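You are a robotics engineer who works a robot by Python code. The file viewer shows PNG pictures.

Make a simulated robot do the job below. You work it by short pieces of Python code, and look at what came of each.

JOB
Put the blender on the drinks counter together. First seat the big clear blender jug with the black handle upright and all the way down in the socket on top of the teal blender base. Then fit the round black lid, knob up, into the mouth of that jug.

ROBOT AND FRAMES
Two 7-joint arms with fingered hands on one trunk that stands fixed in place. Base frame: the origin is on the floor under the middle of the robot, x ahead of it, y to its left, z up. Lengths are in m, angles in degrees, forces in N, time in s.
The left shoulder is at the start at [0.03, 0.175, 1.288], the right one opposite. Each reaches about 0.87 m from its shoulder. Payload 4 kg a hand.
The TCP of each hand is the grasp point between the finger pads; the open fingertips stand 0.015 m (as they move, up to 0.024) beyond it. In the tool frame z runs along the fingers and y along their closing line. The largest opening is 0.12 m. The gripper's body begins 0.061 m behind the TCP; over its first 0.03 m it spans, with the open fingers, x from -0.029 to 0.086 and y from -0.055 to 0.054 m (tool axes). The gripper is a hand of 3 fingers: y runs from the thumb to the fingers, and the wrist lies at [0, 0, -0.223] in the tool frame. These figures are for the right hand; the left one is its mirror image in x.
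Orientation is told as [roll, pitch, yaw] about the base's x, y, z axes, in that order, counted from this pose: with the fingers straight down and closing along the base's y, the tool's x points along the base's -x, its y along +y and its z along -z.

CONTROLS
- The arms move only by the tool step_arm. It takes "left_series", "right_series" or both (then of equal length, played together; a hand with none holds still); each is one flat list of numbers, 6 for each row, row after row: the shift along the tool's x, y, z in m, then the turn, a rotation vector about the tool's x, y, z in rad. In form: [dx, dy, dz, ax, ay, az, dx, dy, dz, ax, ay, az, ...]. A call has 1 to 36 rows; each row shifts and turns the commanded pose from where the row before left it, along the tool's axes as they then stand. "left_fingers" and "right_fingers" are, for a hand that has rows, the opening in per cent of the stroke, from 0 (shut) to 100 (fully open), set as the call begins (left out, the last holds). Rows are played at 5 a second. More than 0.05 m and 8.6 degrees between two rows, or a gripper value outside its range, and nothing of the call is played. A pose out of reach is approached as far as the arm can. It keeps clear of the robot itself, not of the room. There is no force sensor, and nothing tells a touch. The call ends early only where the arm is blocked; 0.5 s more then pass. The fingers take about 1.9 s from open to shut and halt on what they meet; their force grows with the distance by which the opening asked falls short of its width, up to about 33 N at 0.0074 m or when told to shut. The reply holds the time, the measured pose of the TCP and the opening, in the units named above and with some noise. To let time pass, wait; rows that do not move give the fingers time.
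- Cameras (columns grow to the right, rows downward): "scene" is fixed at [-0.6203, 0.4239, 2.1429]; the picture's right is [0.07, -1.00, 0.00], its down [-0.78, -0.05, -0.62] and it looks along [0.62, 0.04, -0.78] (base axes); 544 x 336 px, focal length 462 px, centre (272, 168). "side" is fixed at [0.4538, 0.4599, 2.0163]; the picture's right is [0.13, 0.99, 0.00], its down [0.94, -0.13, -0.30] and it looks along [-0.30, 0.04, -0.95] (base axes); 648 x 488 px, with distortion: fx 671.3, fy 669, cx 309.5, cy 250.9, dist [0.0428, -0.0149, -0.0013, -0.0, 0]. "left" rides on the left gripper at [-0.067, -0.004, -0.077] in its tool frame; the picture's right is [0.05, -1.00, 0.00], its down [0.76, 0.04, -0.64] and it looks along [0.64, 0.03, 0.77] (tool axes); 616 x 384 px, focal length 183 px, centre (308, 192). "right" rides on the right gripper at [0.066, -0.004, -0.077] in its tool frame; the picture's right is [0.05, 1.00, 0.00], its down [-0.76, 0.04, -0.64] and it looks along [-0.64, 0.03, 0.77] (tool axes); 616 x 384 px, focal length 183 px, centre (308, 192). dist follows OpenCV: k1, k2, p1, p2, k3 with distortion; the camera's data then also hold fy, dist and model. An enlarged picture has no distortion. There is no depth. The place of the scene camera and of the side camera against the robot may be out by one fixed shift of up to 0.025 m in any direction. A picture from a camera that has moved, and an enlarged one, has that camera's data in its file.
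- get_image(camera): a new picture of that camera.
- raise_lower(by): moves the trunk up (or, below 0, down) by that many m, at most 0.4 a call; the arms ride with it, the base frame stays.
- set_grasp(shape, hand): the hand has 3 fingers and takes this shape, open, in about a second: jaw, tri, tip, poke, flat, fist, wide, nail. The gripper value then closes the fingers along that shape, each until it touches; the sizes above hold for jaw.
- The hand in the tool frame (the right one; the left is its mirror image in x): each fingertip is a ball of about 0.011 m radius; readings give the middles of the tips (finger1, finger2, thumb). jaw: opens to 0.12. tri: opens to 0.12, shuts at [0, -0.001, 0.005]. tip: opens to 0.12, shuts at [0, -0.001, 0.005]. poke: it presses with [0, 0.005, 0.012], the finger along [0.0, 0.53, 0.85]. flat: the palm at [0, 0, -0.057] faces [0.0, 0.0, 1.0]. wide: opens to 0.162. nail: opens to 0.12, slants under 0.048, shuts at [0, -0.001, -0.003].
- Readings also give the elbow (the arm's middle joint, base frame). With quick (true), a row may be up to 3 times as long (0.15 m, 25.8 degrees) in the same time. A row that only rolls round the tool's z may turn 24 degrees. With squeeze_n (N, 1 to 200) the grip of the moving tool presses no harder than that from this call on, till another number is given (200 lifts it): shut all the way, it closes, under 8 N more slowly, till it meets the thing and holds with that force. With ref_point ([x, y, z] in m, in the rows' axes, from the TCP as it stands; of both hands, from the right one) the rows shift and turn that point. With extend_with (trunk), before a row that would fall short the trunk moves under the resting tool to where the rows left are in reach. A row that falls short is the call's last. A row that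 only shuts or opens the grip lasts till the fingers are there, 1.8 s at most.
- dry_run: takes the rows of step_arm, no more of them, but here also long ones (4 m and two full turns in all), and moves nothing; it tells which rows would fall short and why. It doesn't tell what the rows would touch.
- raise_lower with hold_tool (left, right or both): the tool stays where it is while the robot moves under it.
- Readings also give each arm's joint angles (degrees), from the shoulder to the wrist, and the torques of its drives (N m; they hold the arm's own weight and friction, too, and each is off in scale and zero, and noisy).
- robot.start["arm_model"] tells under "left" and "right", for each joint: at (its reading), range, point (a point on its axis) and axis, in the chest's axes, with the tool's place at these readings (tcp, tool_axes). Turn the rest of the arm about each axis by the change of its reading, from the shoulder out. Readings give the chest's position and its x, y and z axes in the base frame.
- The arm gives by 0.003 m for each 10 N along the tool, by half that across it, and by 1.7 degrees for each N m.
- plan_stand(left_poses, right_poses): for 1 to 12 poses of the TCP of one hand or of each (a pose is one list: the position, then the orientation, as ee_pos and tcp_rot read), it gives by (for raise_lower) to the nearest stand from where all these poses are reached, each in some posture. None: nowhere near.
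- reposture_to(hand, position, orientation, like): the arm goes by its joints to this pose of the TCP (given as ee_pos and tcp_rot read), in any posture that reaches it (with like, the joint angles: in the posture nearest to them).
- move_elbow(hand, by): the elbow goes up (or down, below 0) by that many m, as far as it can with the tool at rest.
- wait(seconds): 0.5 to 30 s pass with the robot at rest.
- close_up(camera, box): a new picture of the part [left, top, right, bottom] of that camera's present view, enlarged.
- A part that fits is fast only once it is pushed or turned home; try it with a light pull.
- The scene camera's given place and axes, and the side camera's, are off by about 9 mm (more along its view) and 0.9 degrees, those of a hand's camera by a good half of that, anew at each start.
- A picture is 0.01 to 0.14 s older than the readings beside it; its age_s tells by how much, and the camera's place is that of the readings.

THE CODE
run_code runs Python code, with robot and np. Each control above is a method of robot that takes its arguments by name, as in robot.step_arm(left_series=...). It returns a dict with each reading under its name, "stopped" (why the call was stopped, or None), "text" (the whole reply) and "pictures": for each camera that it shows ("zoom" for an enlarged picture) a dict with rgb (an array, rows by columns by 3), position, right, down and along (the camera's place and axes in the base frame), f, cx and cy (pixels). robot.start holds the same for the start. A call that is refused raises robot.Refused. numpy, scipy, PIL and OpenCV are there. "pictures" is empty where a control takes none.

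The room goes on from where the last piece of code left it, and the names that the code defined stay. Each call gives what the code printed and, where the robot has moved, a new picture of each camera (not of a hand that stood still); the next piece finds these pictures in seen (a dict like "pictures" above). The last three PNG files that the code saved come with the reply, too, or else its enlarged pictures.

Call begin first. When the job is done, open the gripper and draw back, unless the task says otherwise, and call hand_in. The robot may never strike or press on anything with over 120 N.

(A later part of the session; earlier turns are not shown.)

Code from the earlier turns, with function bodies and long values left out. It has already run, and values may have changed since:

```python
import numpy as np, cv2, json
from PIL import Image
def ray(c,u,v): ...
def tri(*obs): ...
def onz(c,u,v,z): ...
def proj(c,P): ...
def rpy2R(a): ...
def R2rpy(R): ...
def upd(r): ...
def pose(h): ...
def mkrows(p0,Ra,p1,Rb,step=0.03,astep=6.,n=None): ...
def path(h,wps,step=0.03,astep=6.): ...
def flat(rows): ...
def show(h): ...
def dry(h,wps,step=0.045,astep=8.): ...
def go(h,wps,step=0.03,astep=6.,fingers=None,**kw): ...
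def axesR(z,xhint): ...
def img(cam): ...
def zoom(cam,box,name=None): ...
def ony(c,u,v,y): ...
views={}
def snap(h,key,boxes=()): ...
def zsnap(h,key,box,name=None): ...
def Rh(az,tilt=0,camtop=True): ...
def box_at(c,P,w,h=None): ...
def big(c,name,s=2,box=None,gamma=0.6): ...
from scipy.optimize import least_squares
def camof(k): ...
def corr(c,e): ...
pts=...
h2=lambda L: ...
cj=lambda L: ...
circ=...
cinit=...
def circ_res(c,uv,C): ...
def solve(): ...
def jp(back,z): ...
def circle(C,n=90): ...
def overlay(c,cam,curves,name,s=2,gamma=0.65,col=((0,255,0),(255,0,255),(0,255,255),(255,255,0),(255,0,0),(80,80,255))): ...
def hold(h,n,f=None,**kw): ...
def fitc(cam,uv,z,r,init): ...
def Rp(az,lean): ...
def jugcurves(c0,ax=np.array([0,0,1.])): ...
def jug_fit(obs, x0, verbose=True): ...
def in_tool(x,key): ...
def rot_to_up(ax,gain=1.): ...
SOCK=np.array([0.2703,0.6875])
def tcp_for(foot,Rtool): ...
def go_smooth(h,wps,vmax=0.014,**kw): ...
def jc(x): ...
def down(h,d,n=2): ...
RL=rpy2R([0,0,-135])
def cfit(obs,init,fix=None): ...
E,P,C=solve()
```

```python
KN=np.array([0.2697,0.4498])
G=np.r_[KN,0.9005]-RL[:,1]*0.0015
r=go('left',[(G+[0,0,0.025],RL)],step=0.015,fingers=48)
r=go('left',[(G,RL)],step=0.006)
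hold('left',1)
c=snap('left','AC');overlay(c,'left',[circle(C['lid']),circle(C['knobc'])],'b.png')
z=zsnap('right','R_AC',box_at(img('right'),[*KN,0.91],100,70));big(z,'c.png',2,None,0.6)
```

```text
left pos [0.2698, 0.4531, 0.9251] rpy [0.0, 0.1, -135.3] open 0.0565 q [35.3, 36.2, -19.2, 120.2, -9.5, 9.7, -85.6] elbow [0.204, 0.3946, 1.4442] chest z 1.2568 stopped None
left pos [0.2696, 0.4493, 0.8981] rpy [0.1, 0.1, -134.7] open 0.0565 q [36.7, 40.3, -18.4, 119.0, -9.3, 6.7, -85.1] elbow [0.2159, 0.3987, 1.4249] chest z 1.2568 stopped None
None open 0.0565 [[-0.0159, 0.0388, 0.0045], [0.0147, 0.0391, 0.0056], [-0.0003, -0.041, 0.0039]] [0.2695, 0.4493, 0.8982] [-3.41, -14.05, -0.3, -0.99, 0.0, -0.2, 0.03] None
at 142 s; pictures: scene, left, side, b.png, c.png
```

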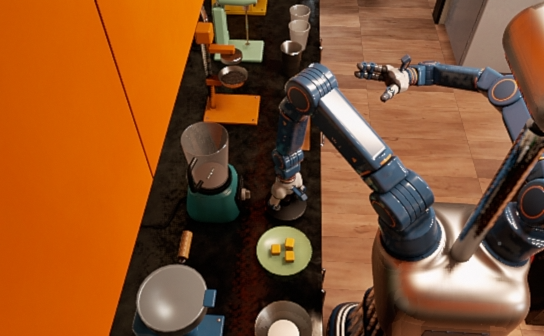

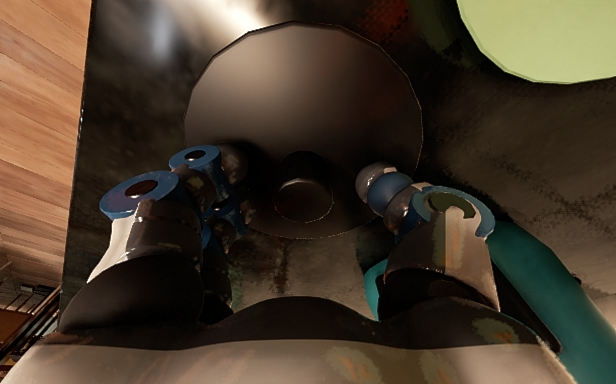

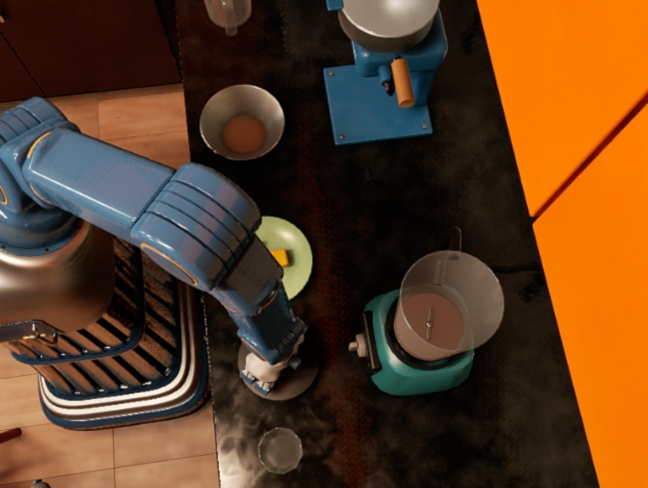

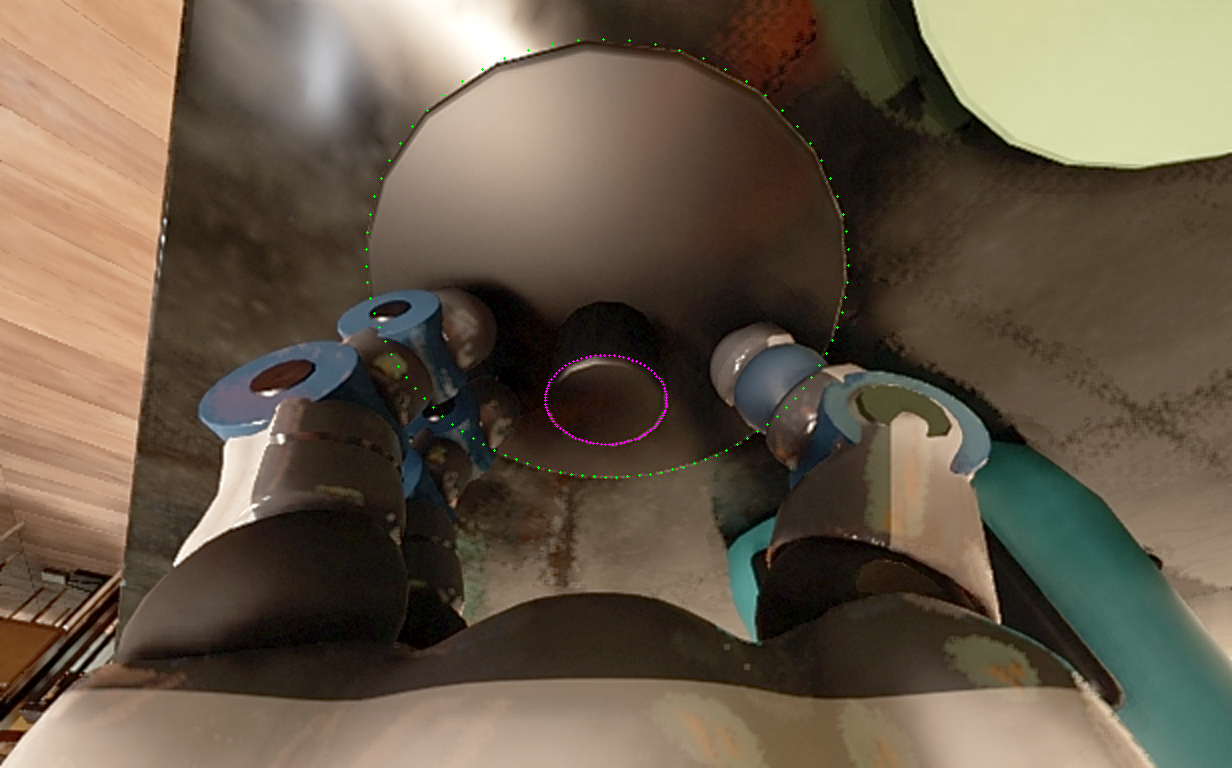

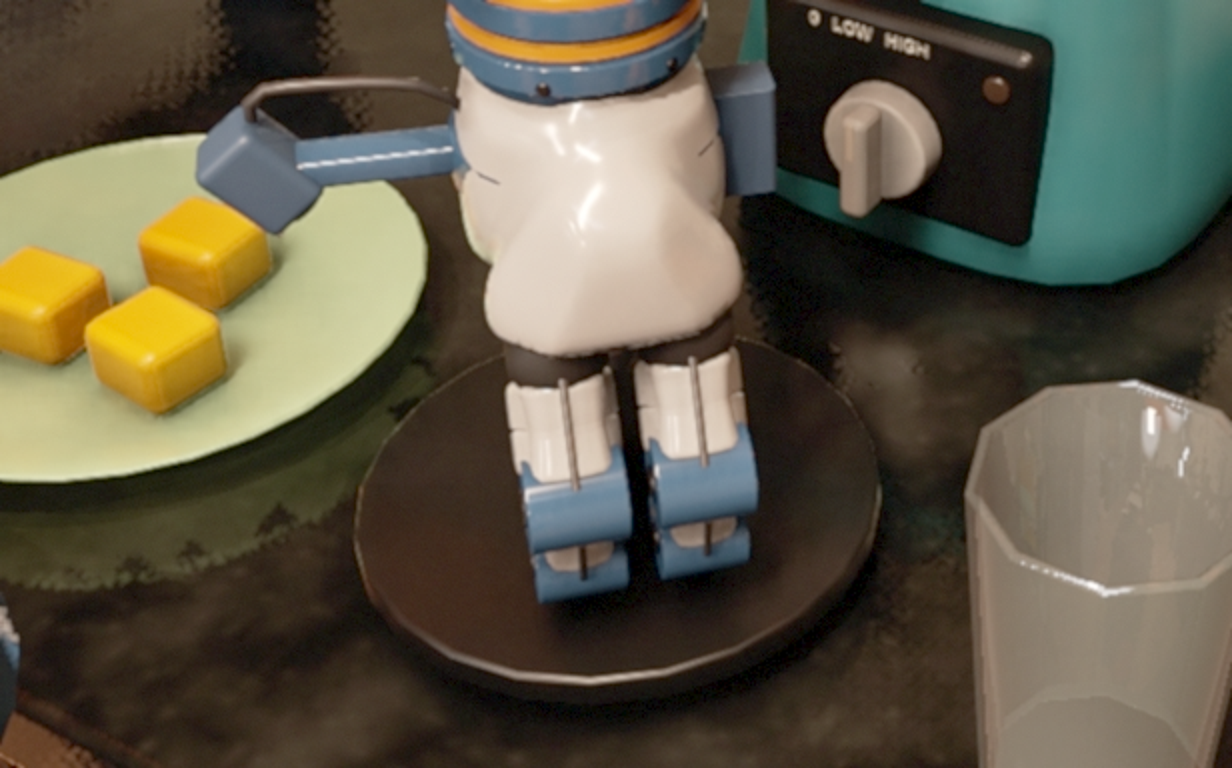

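```python
down('left',[0,0.0008,0.001],1)
hold('left',3,32)
hold('left',6,0,squeeze_n=25)
snap('left','AD')
p0,_=pose('left')
r=go('left',[(p0+[0,0,0.045],None)],step=0.006)
hold('left',2)
p1,_=pose('left');d=np.r_[p1-p0,0]
c=snap('left','AE');overlay(c,'left',[circle(C['lid']+d),circle(C['knobc']+d)],'b.png')
z=zsnap('right','R_AE',box_at(img('right'),[*KN,0.94],100,70));overlay(z,'right',[circle(C['lid']+d)],'c.png',gamma=0.5)
```

```text
[0.2695, 0.45, 0.8999] [0.1, 0.1, -134.7] 0.0565 [-3.3, -13.73, -0.66, -1.39, 0.03, -0.15, 0.04] None
32 open 0.0393 [[-0.0161, 0.0294, 0.0045], [0.0148, 0.0298, 0.0051], [-0.0006, -0.0307, 0.0027]] [0.2695, 0.4501, 0.8999] [-3.27, -13.82, -0.62, -1.32, 0.03, -0.17, 0.01] None
0 open 0.0219 [[-0.0165, 0.0171, 0.0031], [0.0173, 0.0196, 0.0038], [-0.0003, -0.0216, 0.0023]] [0.2695, 0.4499, 0.9] [-3.02, -13.84, -0.73, -1.32, 0.03, -0.22, -0.01] None
left pos [0.2675, 0.4504, 0.9467] rpy [0.1, 0.1, -134.7] open 0.0218 q [33.6, 32.5, -20.3, 121.9, -10.4, 11.8, -84.4] elbow [0.1948, 0.381, 1.4626] chest z 1.2568 stopped None
None open 0.0218 [[-0.0161, 0.0169, 0.003], [0.0173, 0.0196, 0.0038], [-0.0003, -0.0216, 0.0023]] [0.2675, 0.4505, 0.9467] [-2.88, -13.01, -0.45, -1.94, -0.01, -0.17, -0.01] None
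at 149 s; pictures: scene, left, side, b.png, c.png
```

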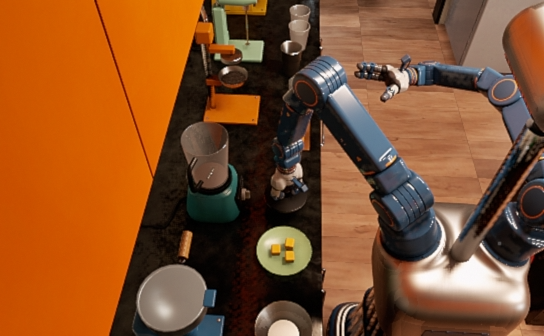

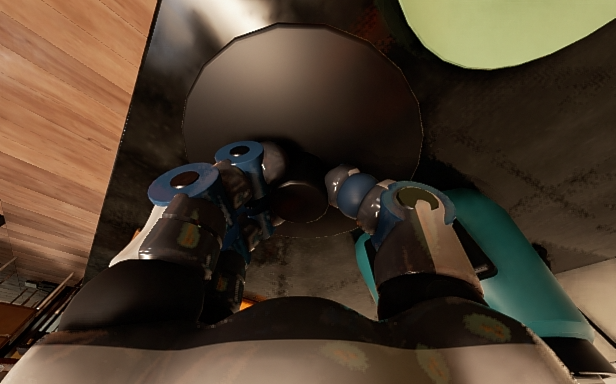

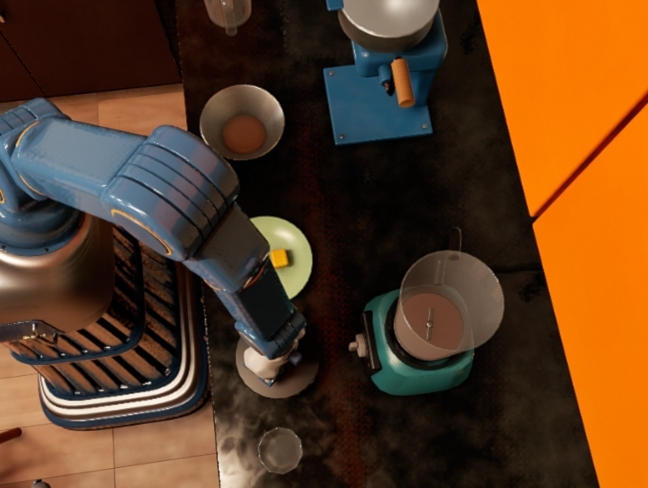

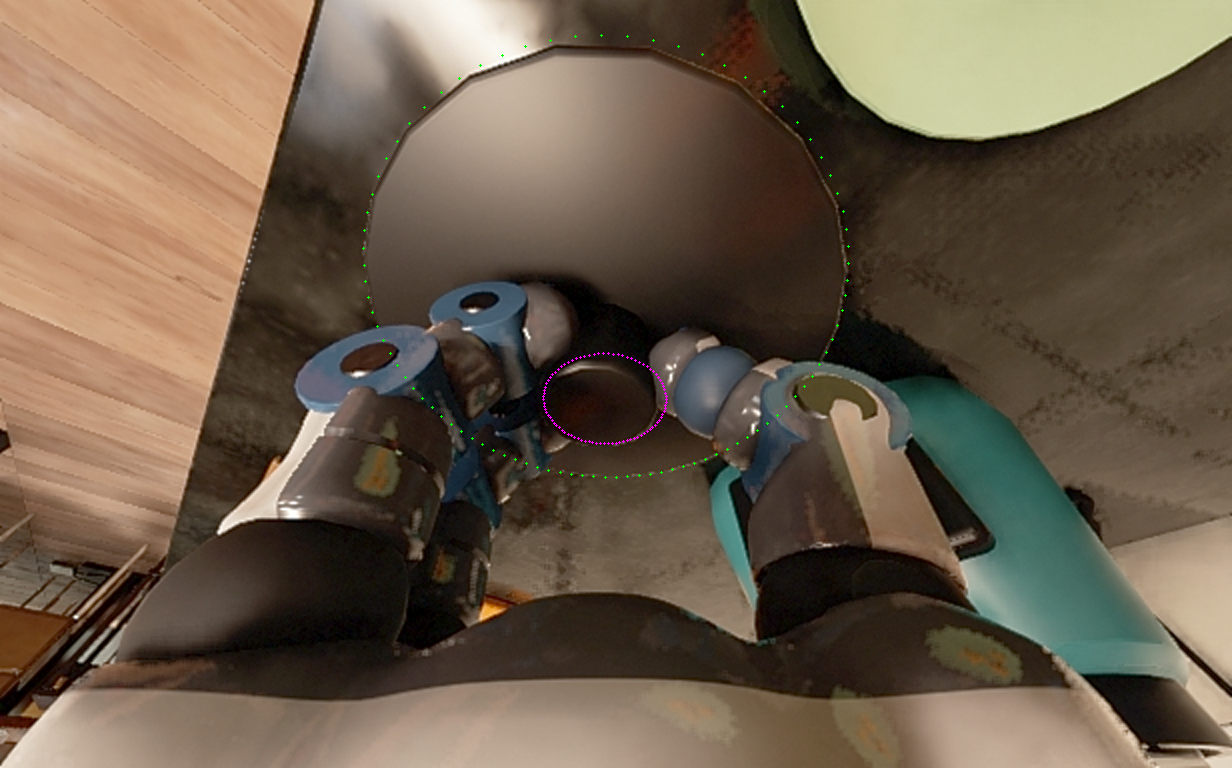

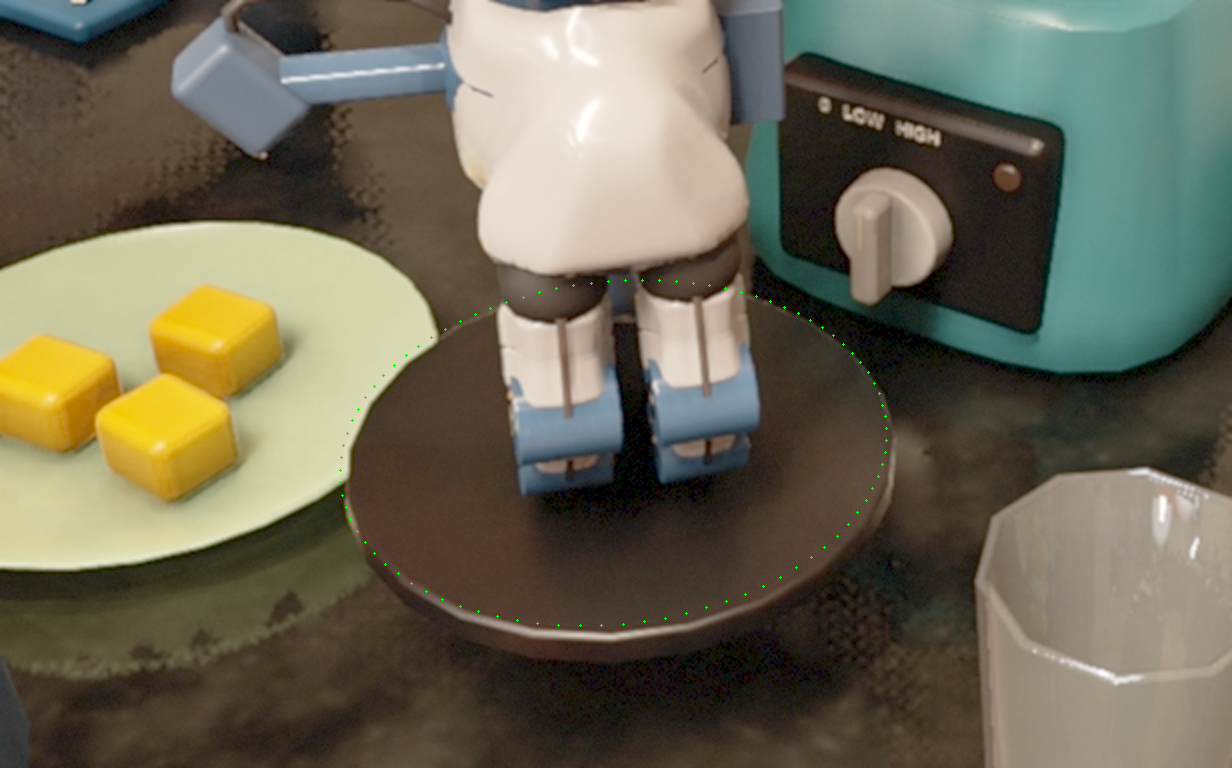

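```python
M=np.array([0.2689,0.6897])
lidc=cfit([('AE',h2([(365,240),(378,180),(410,122),(468,76),(555,45),(652,47),(735,78),(800,130),(833,190),(846,260),(838,320),(680,468),(610,477)]),1)],C['lid']+d,fix={3:0.0711})
off=lidc[:3]-p1;print('lid rel TCP',off)
r=go_smooth('left',[([*KN,1.2],RL),([KN[0],0.5,1.245],RL),([*(M-off[:2]),1.245],RL)],vmax=0.025)
hold('left',2)
p,R=pose('left')
c=snap('left','AF');overlay(c,'left',[circle([*(p+off),0.0711]),circle(C['rim2']),circle(C['sock_out'])],'b.png')
z=zsnap('right','R_AF',box_at(img('right'),[*M,1.195],72,45));overlay(z,'right',[circle([*(p+off),0.0711]),circle(C['rim2'])],'c.png',gamma=0.6)
zsnap('side','S_AF',[375,225,535,375],'a.png')
```

```text
[0.2684 0.4511 0.9251 0.0711] [-0.6  0.   1.5  0.3 -0.3 -0.8 -0.5  1.1  0.2 -0.1  0.1  0.  -0.4]
lid rel TCP [ 0.0009  0.0006 -0.0216]
left pos [0.2697, 0.69, 1.2417] rpy [-0.3, -0.2, -135.3] open 0.0211 q [42.7, 29.0, -32.4, 53.2, 7.8, 82.7, -114.2] elbow [0.1562, 0.4031, 1.4698] chest z 1.2591 stopped None
None open 0.0211 [[-0.0158, 0.0163, 0.0036], [0.0159, 0.0205, 0.0042], [-0.0003, -0.0216, 0.0023]] [0.2695, 0.69, 1.2417] [-2.87, -16.78, -1.41, -5.59, 0.0, -0.16, 0.0] None
at 155 s; pictures: scene, left, side, b.png, c.png, a.png
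```

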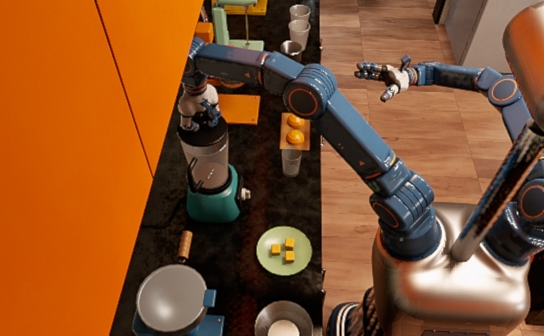

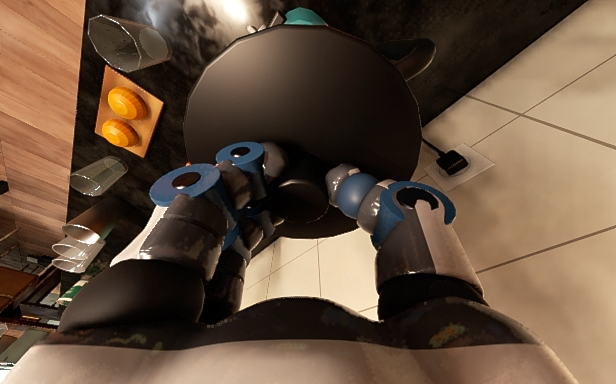

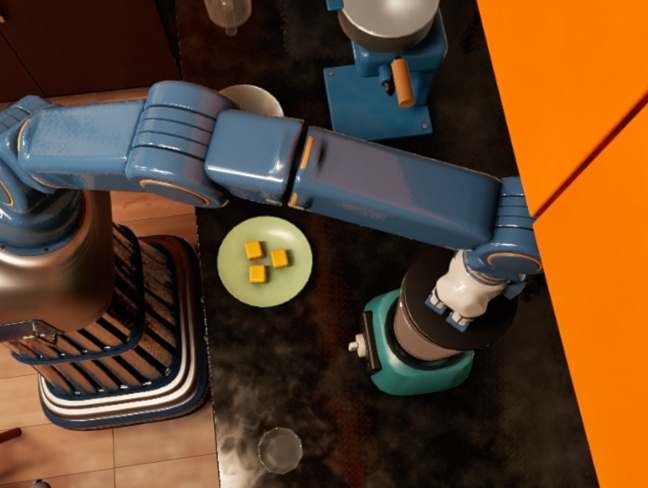

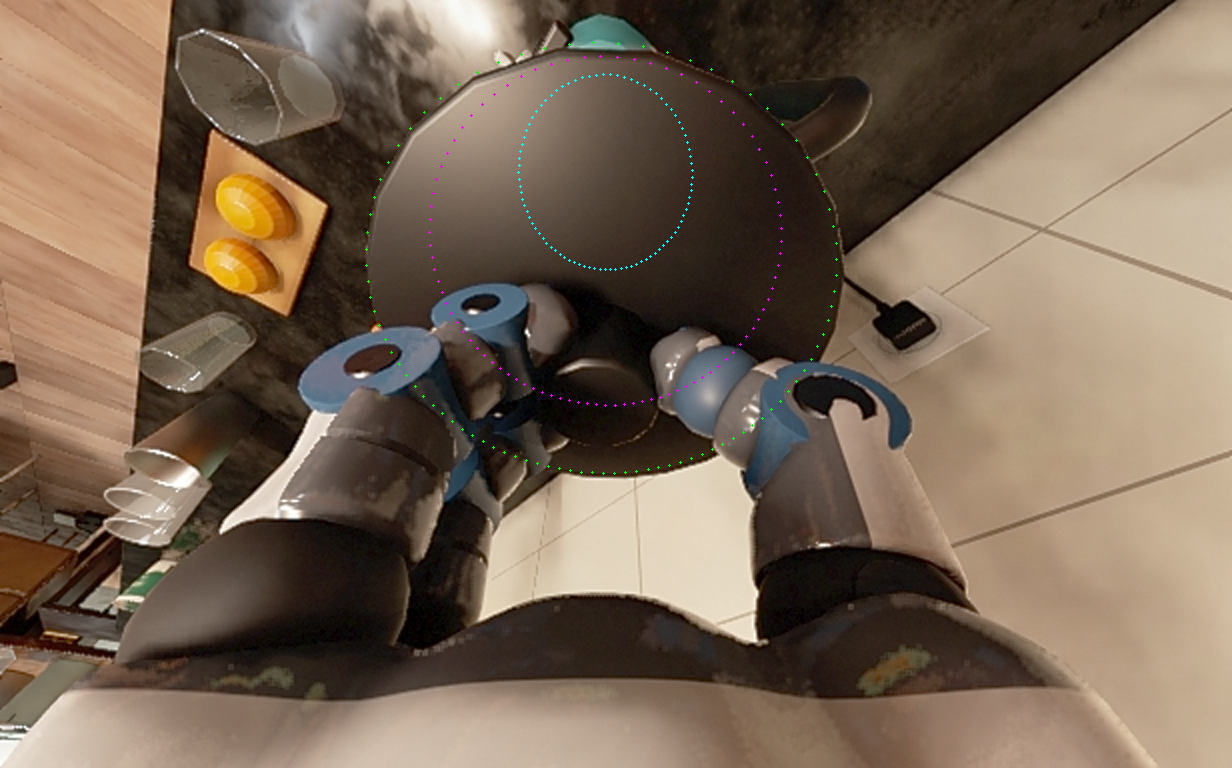

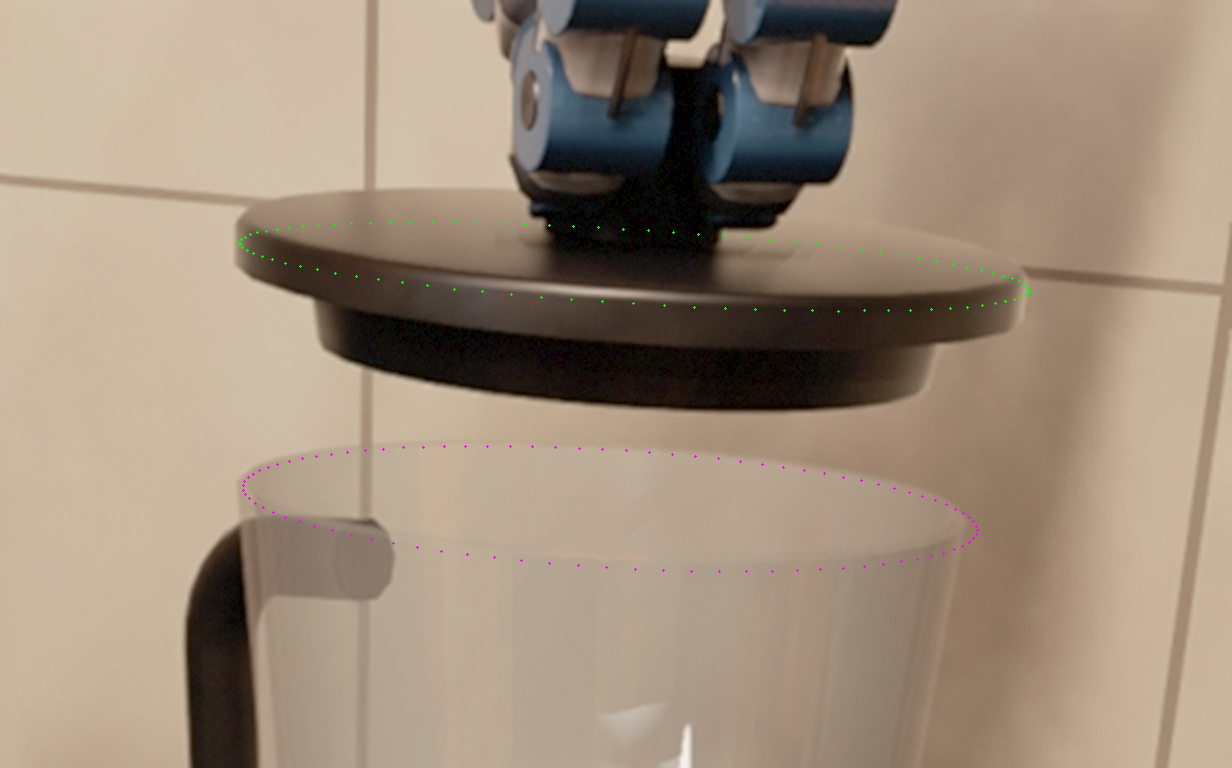

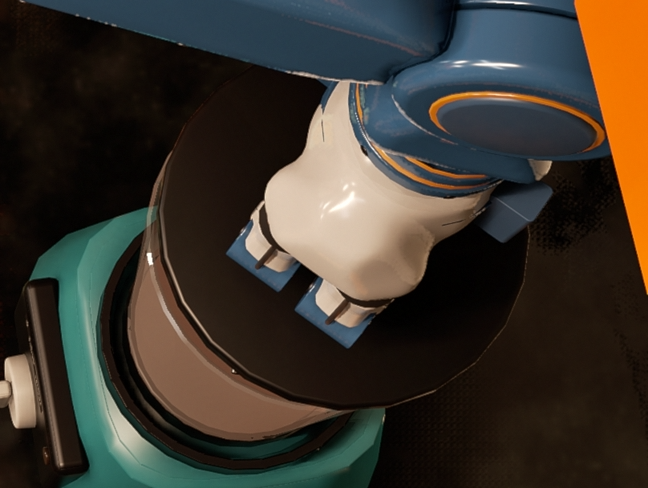

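```python
p,R=pose('left')
r=go('left',[(p+[-0.002,-0.0005,-0.012],None),(p+[-0.002,-0.0005,-0.028],None)],step=0.004)
hold('left',2)
p,R=pose('left')
c=snap('left','AG');overlay(c,'left',[circle([*(p+off),0.0711]),circle(C['rim2'])],'b.png')
BX=box_at(img('right'),[*M,1.185],72,45)
z=zsnap('right','R_AG',BX);overlay(z,'right',[circle([*(p+off),0.0711]),circle(C['rim2'])],'c.png',gamma=0.6)
```

```text
left pos [0.2689, 0.6889, 1.2175] rpy [-0.3, -0.2, -135.3] open 0.0211 q [41.2, 29.2, -34.7, 58.4, 9.1, 77.7, -115.3] elbow [0.1589, 0.4019, 1.4715] chest z 1.2588 stopped None
None open 0.0211 [[-0.0158, 0.0163, 0.0036], [0.0159, 0.0205, 0.0042], [-0.0003, -0.0216, 0.0023]] [0.2687, 0.689, 1.2174] [-3.01, -16.23, -1.72, -5.92, -0.03, -0.13, 0.05] None
at 157 s; pictures: scene, left, side, b.png, c.png
```

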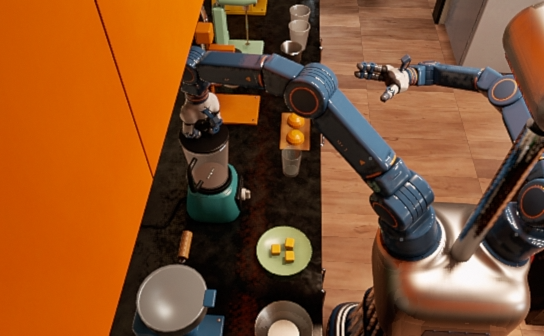

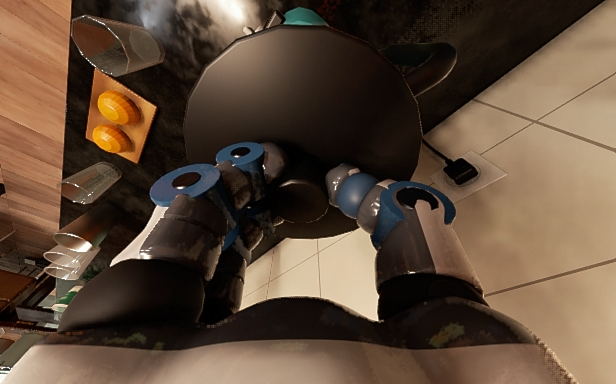

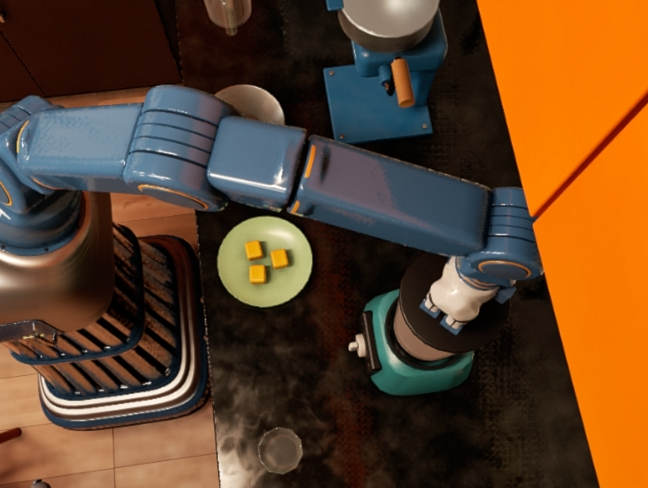

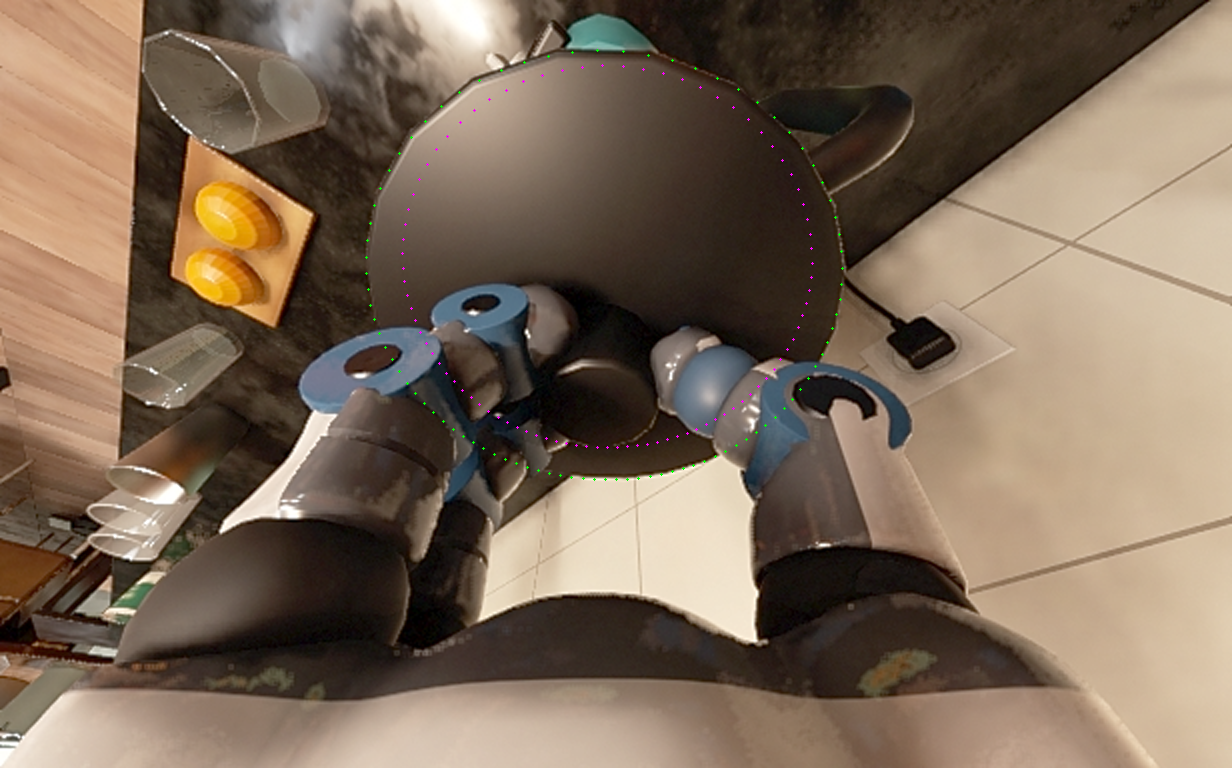

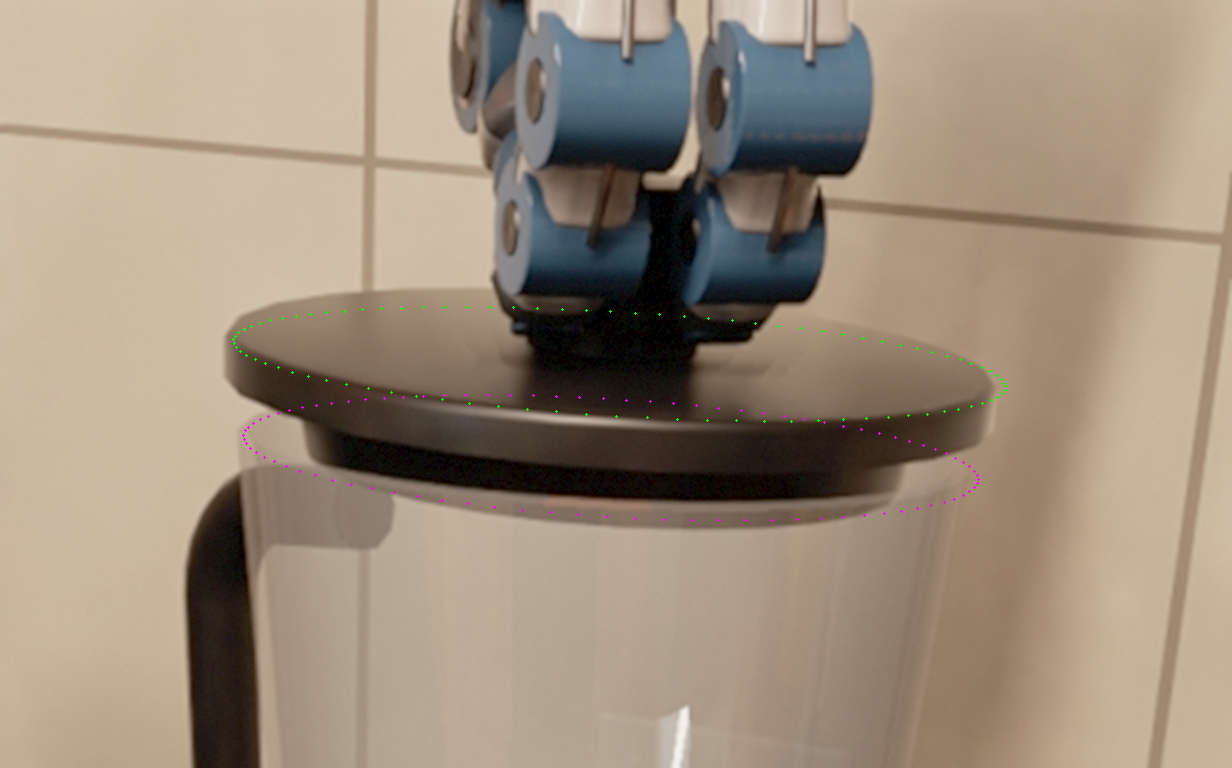

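```python
ims=[]
for i in range(4):
    r=down('left',[0,0,-0.003])
    z=zsnap('right','R_AH%d'%i,BX);ims.append(z['rgb'][120:320])
    if r['left_joint torques'][3]>-3.2: break
Image.fromarray((255*(np.vstack(ims)/255.)**0.6).astype(np.uint8)).save('a.png')
```

```text
[0.2676, 0.689, 1.2133] [-0.3, -0.2, -135.3] 0.0211 [-2.22, -15.68, -1.82, -5.8, 0.01, -0.25, 0.0] None
[0.2683, 0.6886, 1.2107] [-0.3, -0.2, -135.3] 0.0211 [-2.73, -16.03, -1.56, -6.1, 0.02, -0.28, 0.02] None
[0.2672, 0.6896, 1.2085] [0.0, -0.2, -135.2] 0.021 [-2.3, -15.01, -1.45, -5.68, 0.11, -0.1, 0.0] None
[0.267, 0.6892, 1.2073] [0.0, 0.1, -135.3] 0.0214 [-2.43, -12.75, -1.47, -3.29, -0.08, 0.06, 0.02] None
at 160 s; pictures: scene, left, side, a.png
```

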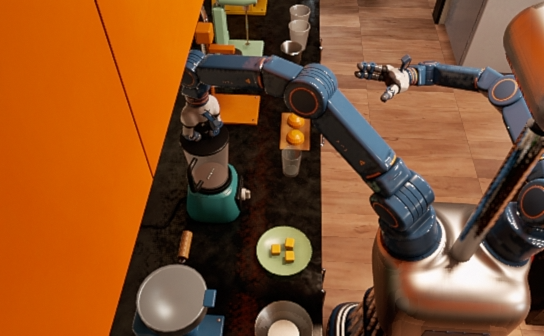

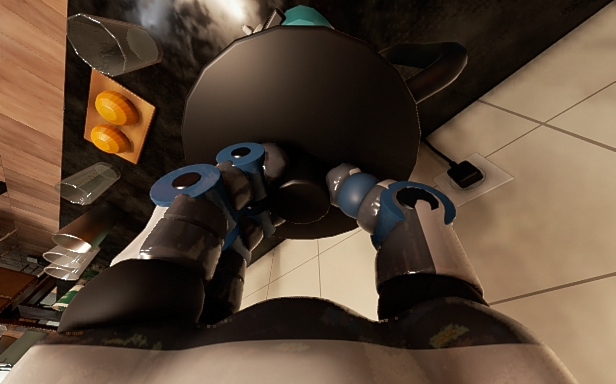

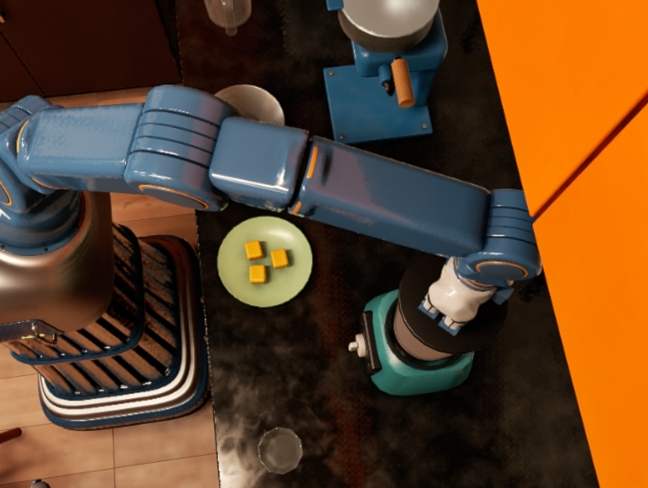

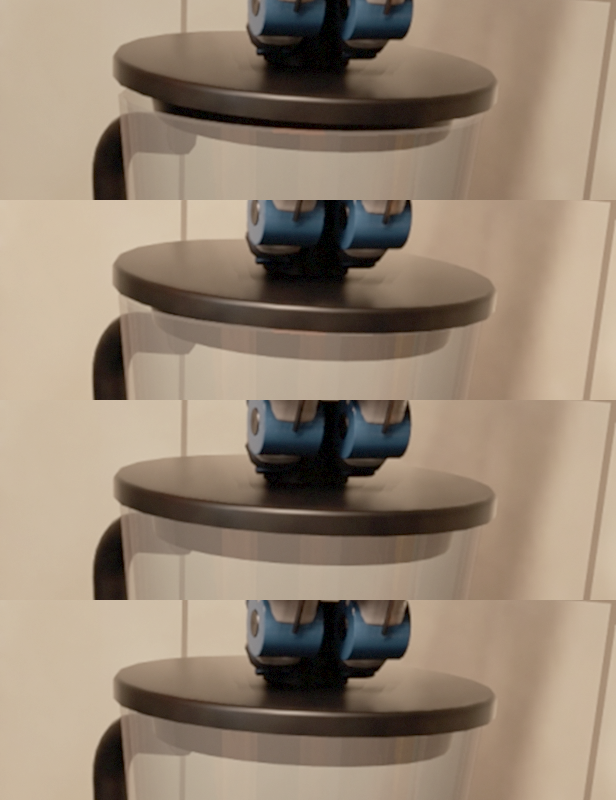

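```python
ims=[]
for i in range(2):
    r=down('left',[0,0,-0.0025])
    z=zsnap('right','R_AI%d'%i,BX);ims.append(z['rgb'][120:320])
hold('left',3)
r=down('left',[0,0,0.005],3)
z=zsnap('right','R_AI3',BX);ims.append(z['rgb'][120:320])
Image.fromarray((255*(np.vstack(ims)/255.)**0.6).astype(np.uint8)).save('a.png')
```

```text
[0.2672, 0.6893, 1.2071] [0.0, 0.1, -135.3] 0.0214 [-2.14, -10.43, -0.92, -3.03, 0.01, 0.02, 0.07] None
[0.2671, 0.6891, 1.2069] [0.0, 0.3, -135.3] 0.0216 [-1.86, -7.95, -0.44, -0.63, 0.02, -0.04, 0.02] None
None open 0.0216 [[-0.015, 0.0171, 0.004], [0.0159, 0.0205, 0.0042], [0.0002, -0.0223, 0.0023]] [0.2672, 0.6892, 1.2069] [-1.79, -8.04, -0.76, -0.93, 0.0, -0.02, 0.02] None
[0.2672, 0.6894, 1.2072] [0.0, 0.0, -135.4] 0.0216 [-2.42, -12.37, -1.18, -3.83, 0.03, -0.26, 0.01] None
at 163 s; pictures: scene, side, a.png
```

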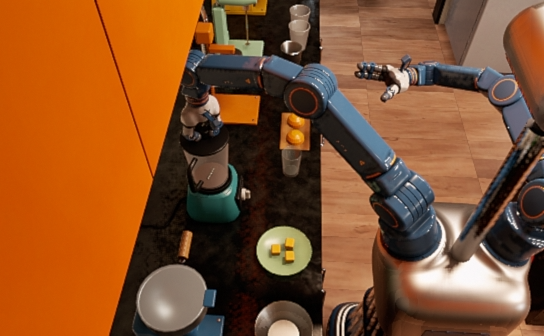

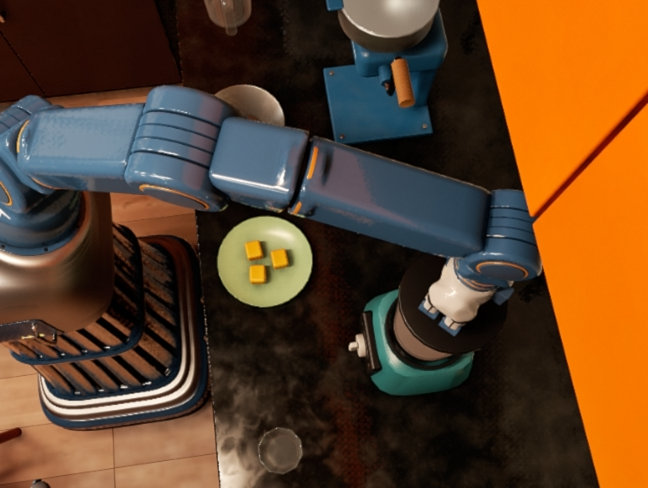

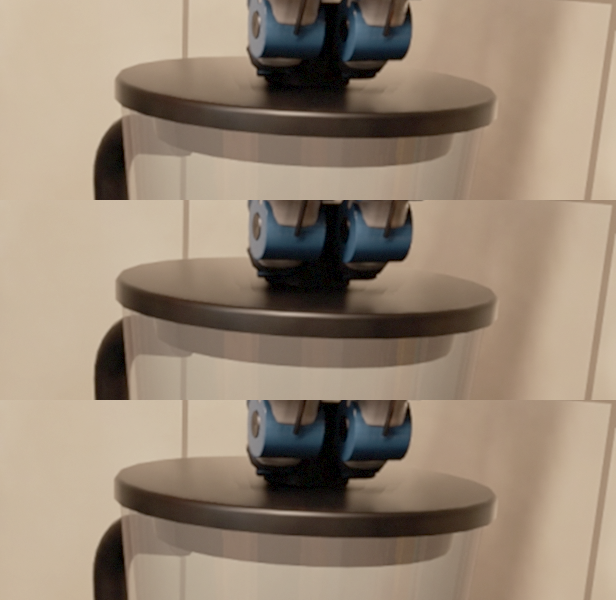

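```python
down('left',[0,0,0.0015],1)
hold('left',5,50)
p,R=pose('left')
r=go('left',[(p+[0,0,0.045],None)],step=0.01)
r=go('left',[([0.27,0.56,1.255],None)],step=0.025)
hold('left',6,100)
c=snap('left','AJ')
z=zsnap('left','AJ_b',box_at(c,[*M,1.16],300,210));big(z,'b.png',2,None,0.65)
r=go('left',[([0.2,0.47,1.26],None)],step=0.025)
upd(robot.wait(seconds=2))
z=zsnap('right','R_AJ',box_at(img('right'),[*M,1.05],190,130));big(z,'a.png',2,None,0.65)
z=zsnap('side','S_AJ',[345,225,535,405],'c.png')
```

```text
[0.2673, 0.6894, 1.2073] [0.0, -0.1, -135.4] 0.0216 [-2.88, -14.45, -1.36, -4.62, 0.0, -0.3, -0.01] None
50 open 0.0602 [[-0.0144, 0.0402, 0.0041], [0.0159, 0.0397, 0.0032], [0.0, -0.0425, 0.0029]] [0.2682, 0.6891, 1.2055] [-2.77, -15.8, -1.86, -5.82, -0.02, -0.17, 0.02] None
left pos [0.2682, 0.6888, 1.2509] rpy [-0.1, -0.1, -135.3] open 0.0602 q [42.1, 29.0, -34.0, 52.2, 8.8, 84.0, -114.7] elbow [0.1546, 0.4029, 1.4682] chest z 1.258 stopped None
left pos [0.2708, 0.5598, 1.2556] rpy [-0.2, 0.0, -135.3] open 0.0602 q [19.7, 5.8, -33.2, 89.9, -9.7, 69.4, -95.4] elbow [0.0841, 0.3265, 1.5543] chest z 1.258 stopped None
100 open 0.1193 [[-0.0149, 0.07, 0.0046], [0.016, 0.0708, 0.0052], [0.0001, -0.0711, 0.0032]] [0.2706, 0.5597, 1.2554] [-1.69, -8.73, 0.7, -5.69, 0.02, -0.14, 0.01] None
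left pos [0.2, 0.4713, 1.2583] rpy [-0.2, 0.0, -135.3] open 0.1191 q [13.4, -16.5, -28.1, 114.6, -24.6, 68.1, -79.8] elbow [-0.0344, 0.2883, 1.5667] chest z 1.2592 stopped None
at 175 s; pictures: scene, left, side, b.png, a.png, c.png
```

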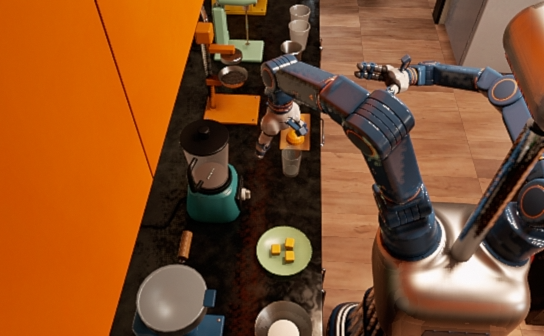

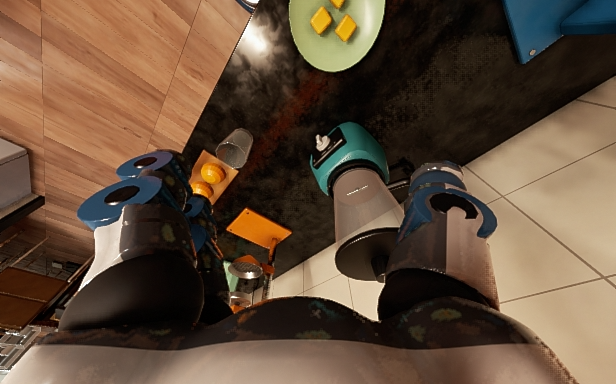

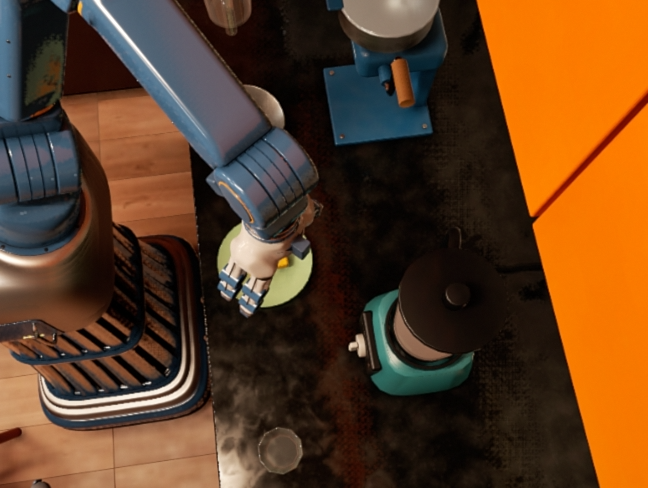

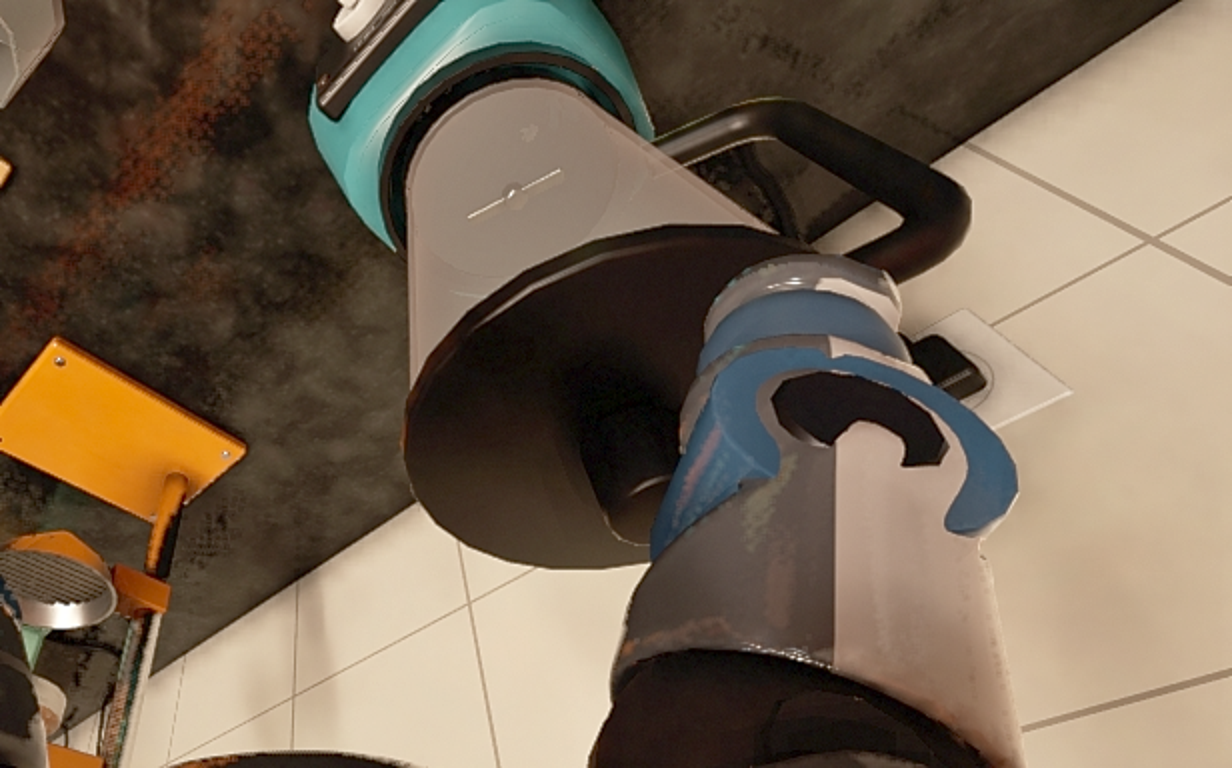

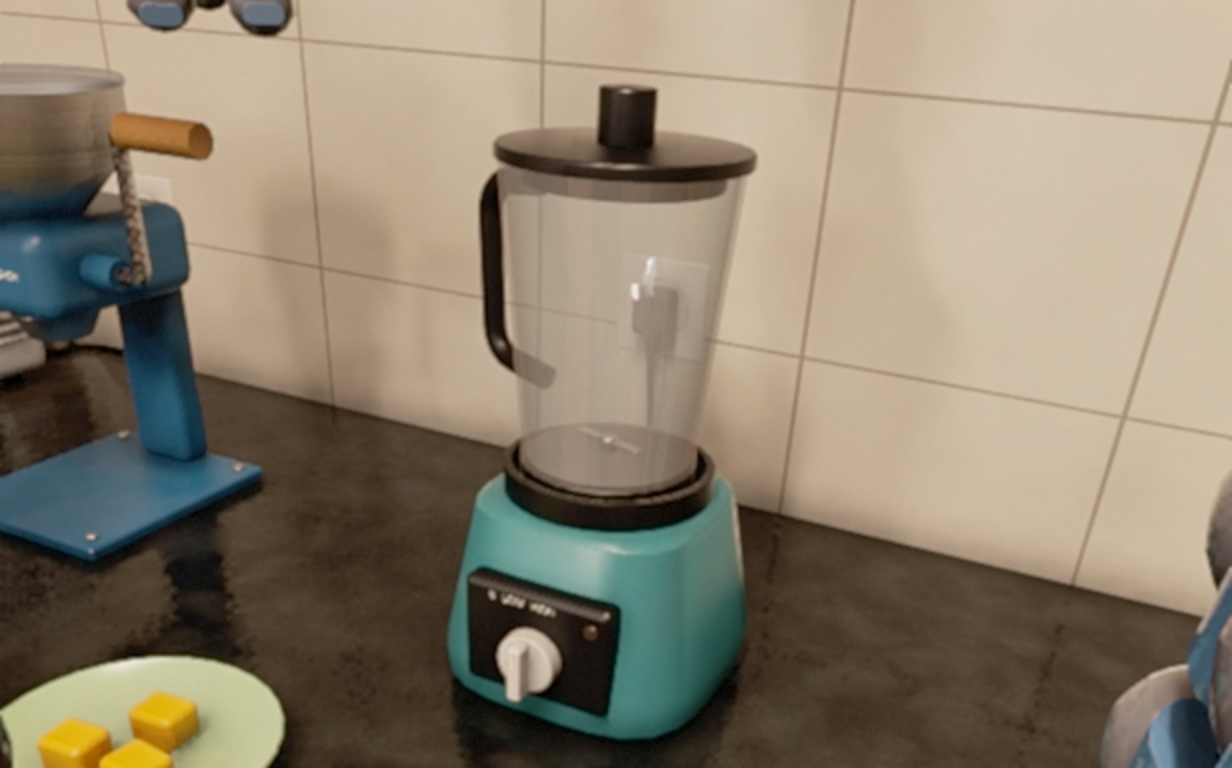

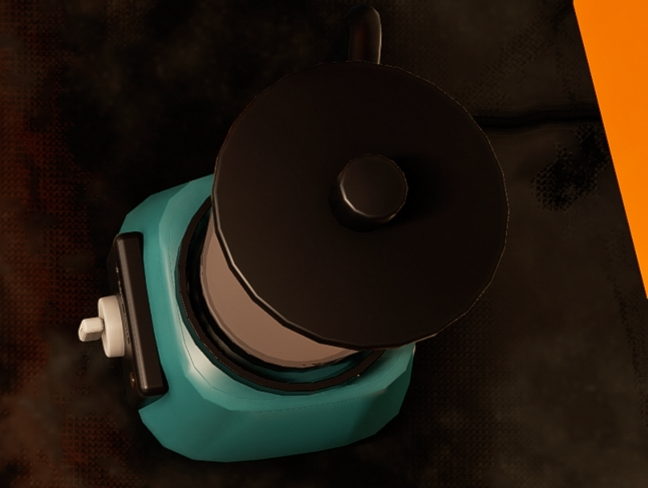

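Request:
hand_in()

```text
Handed in.
```

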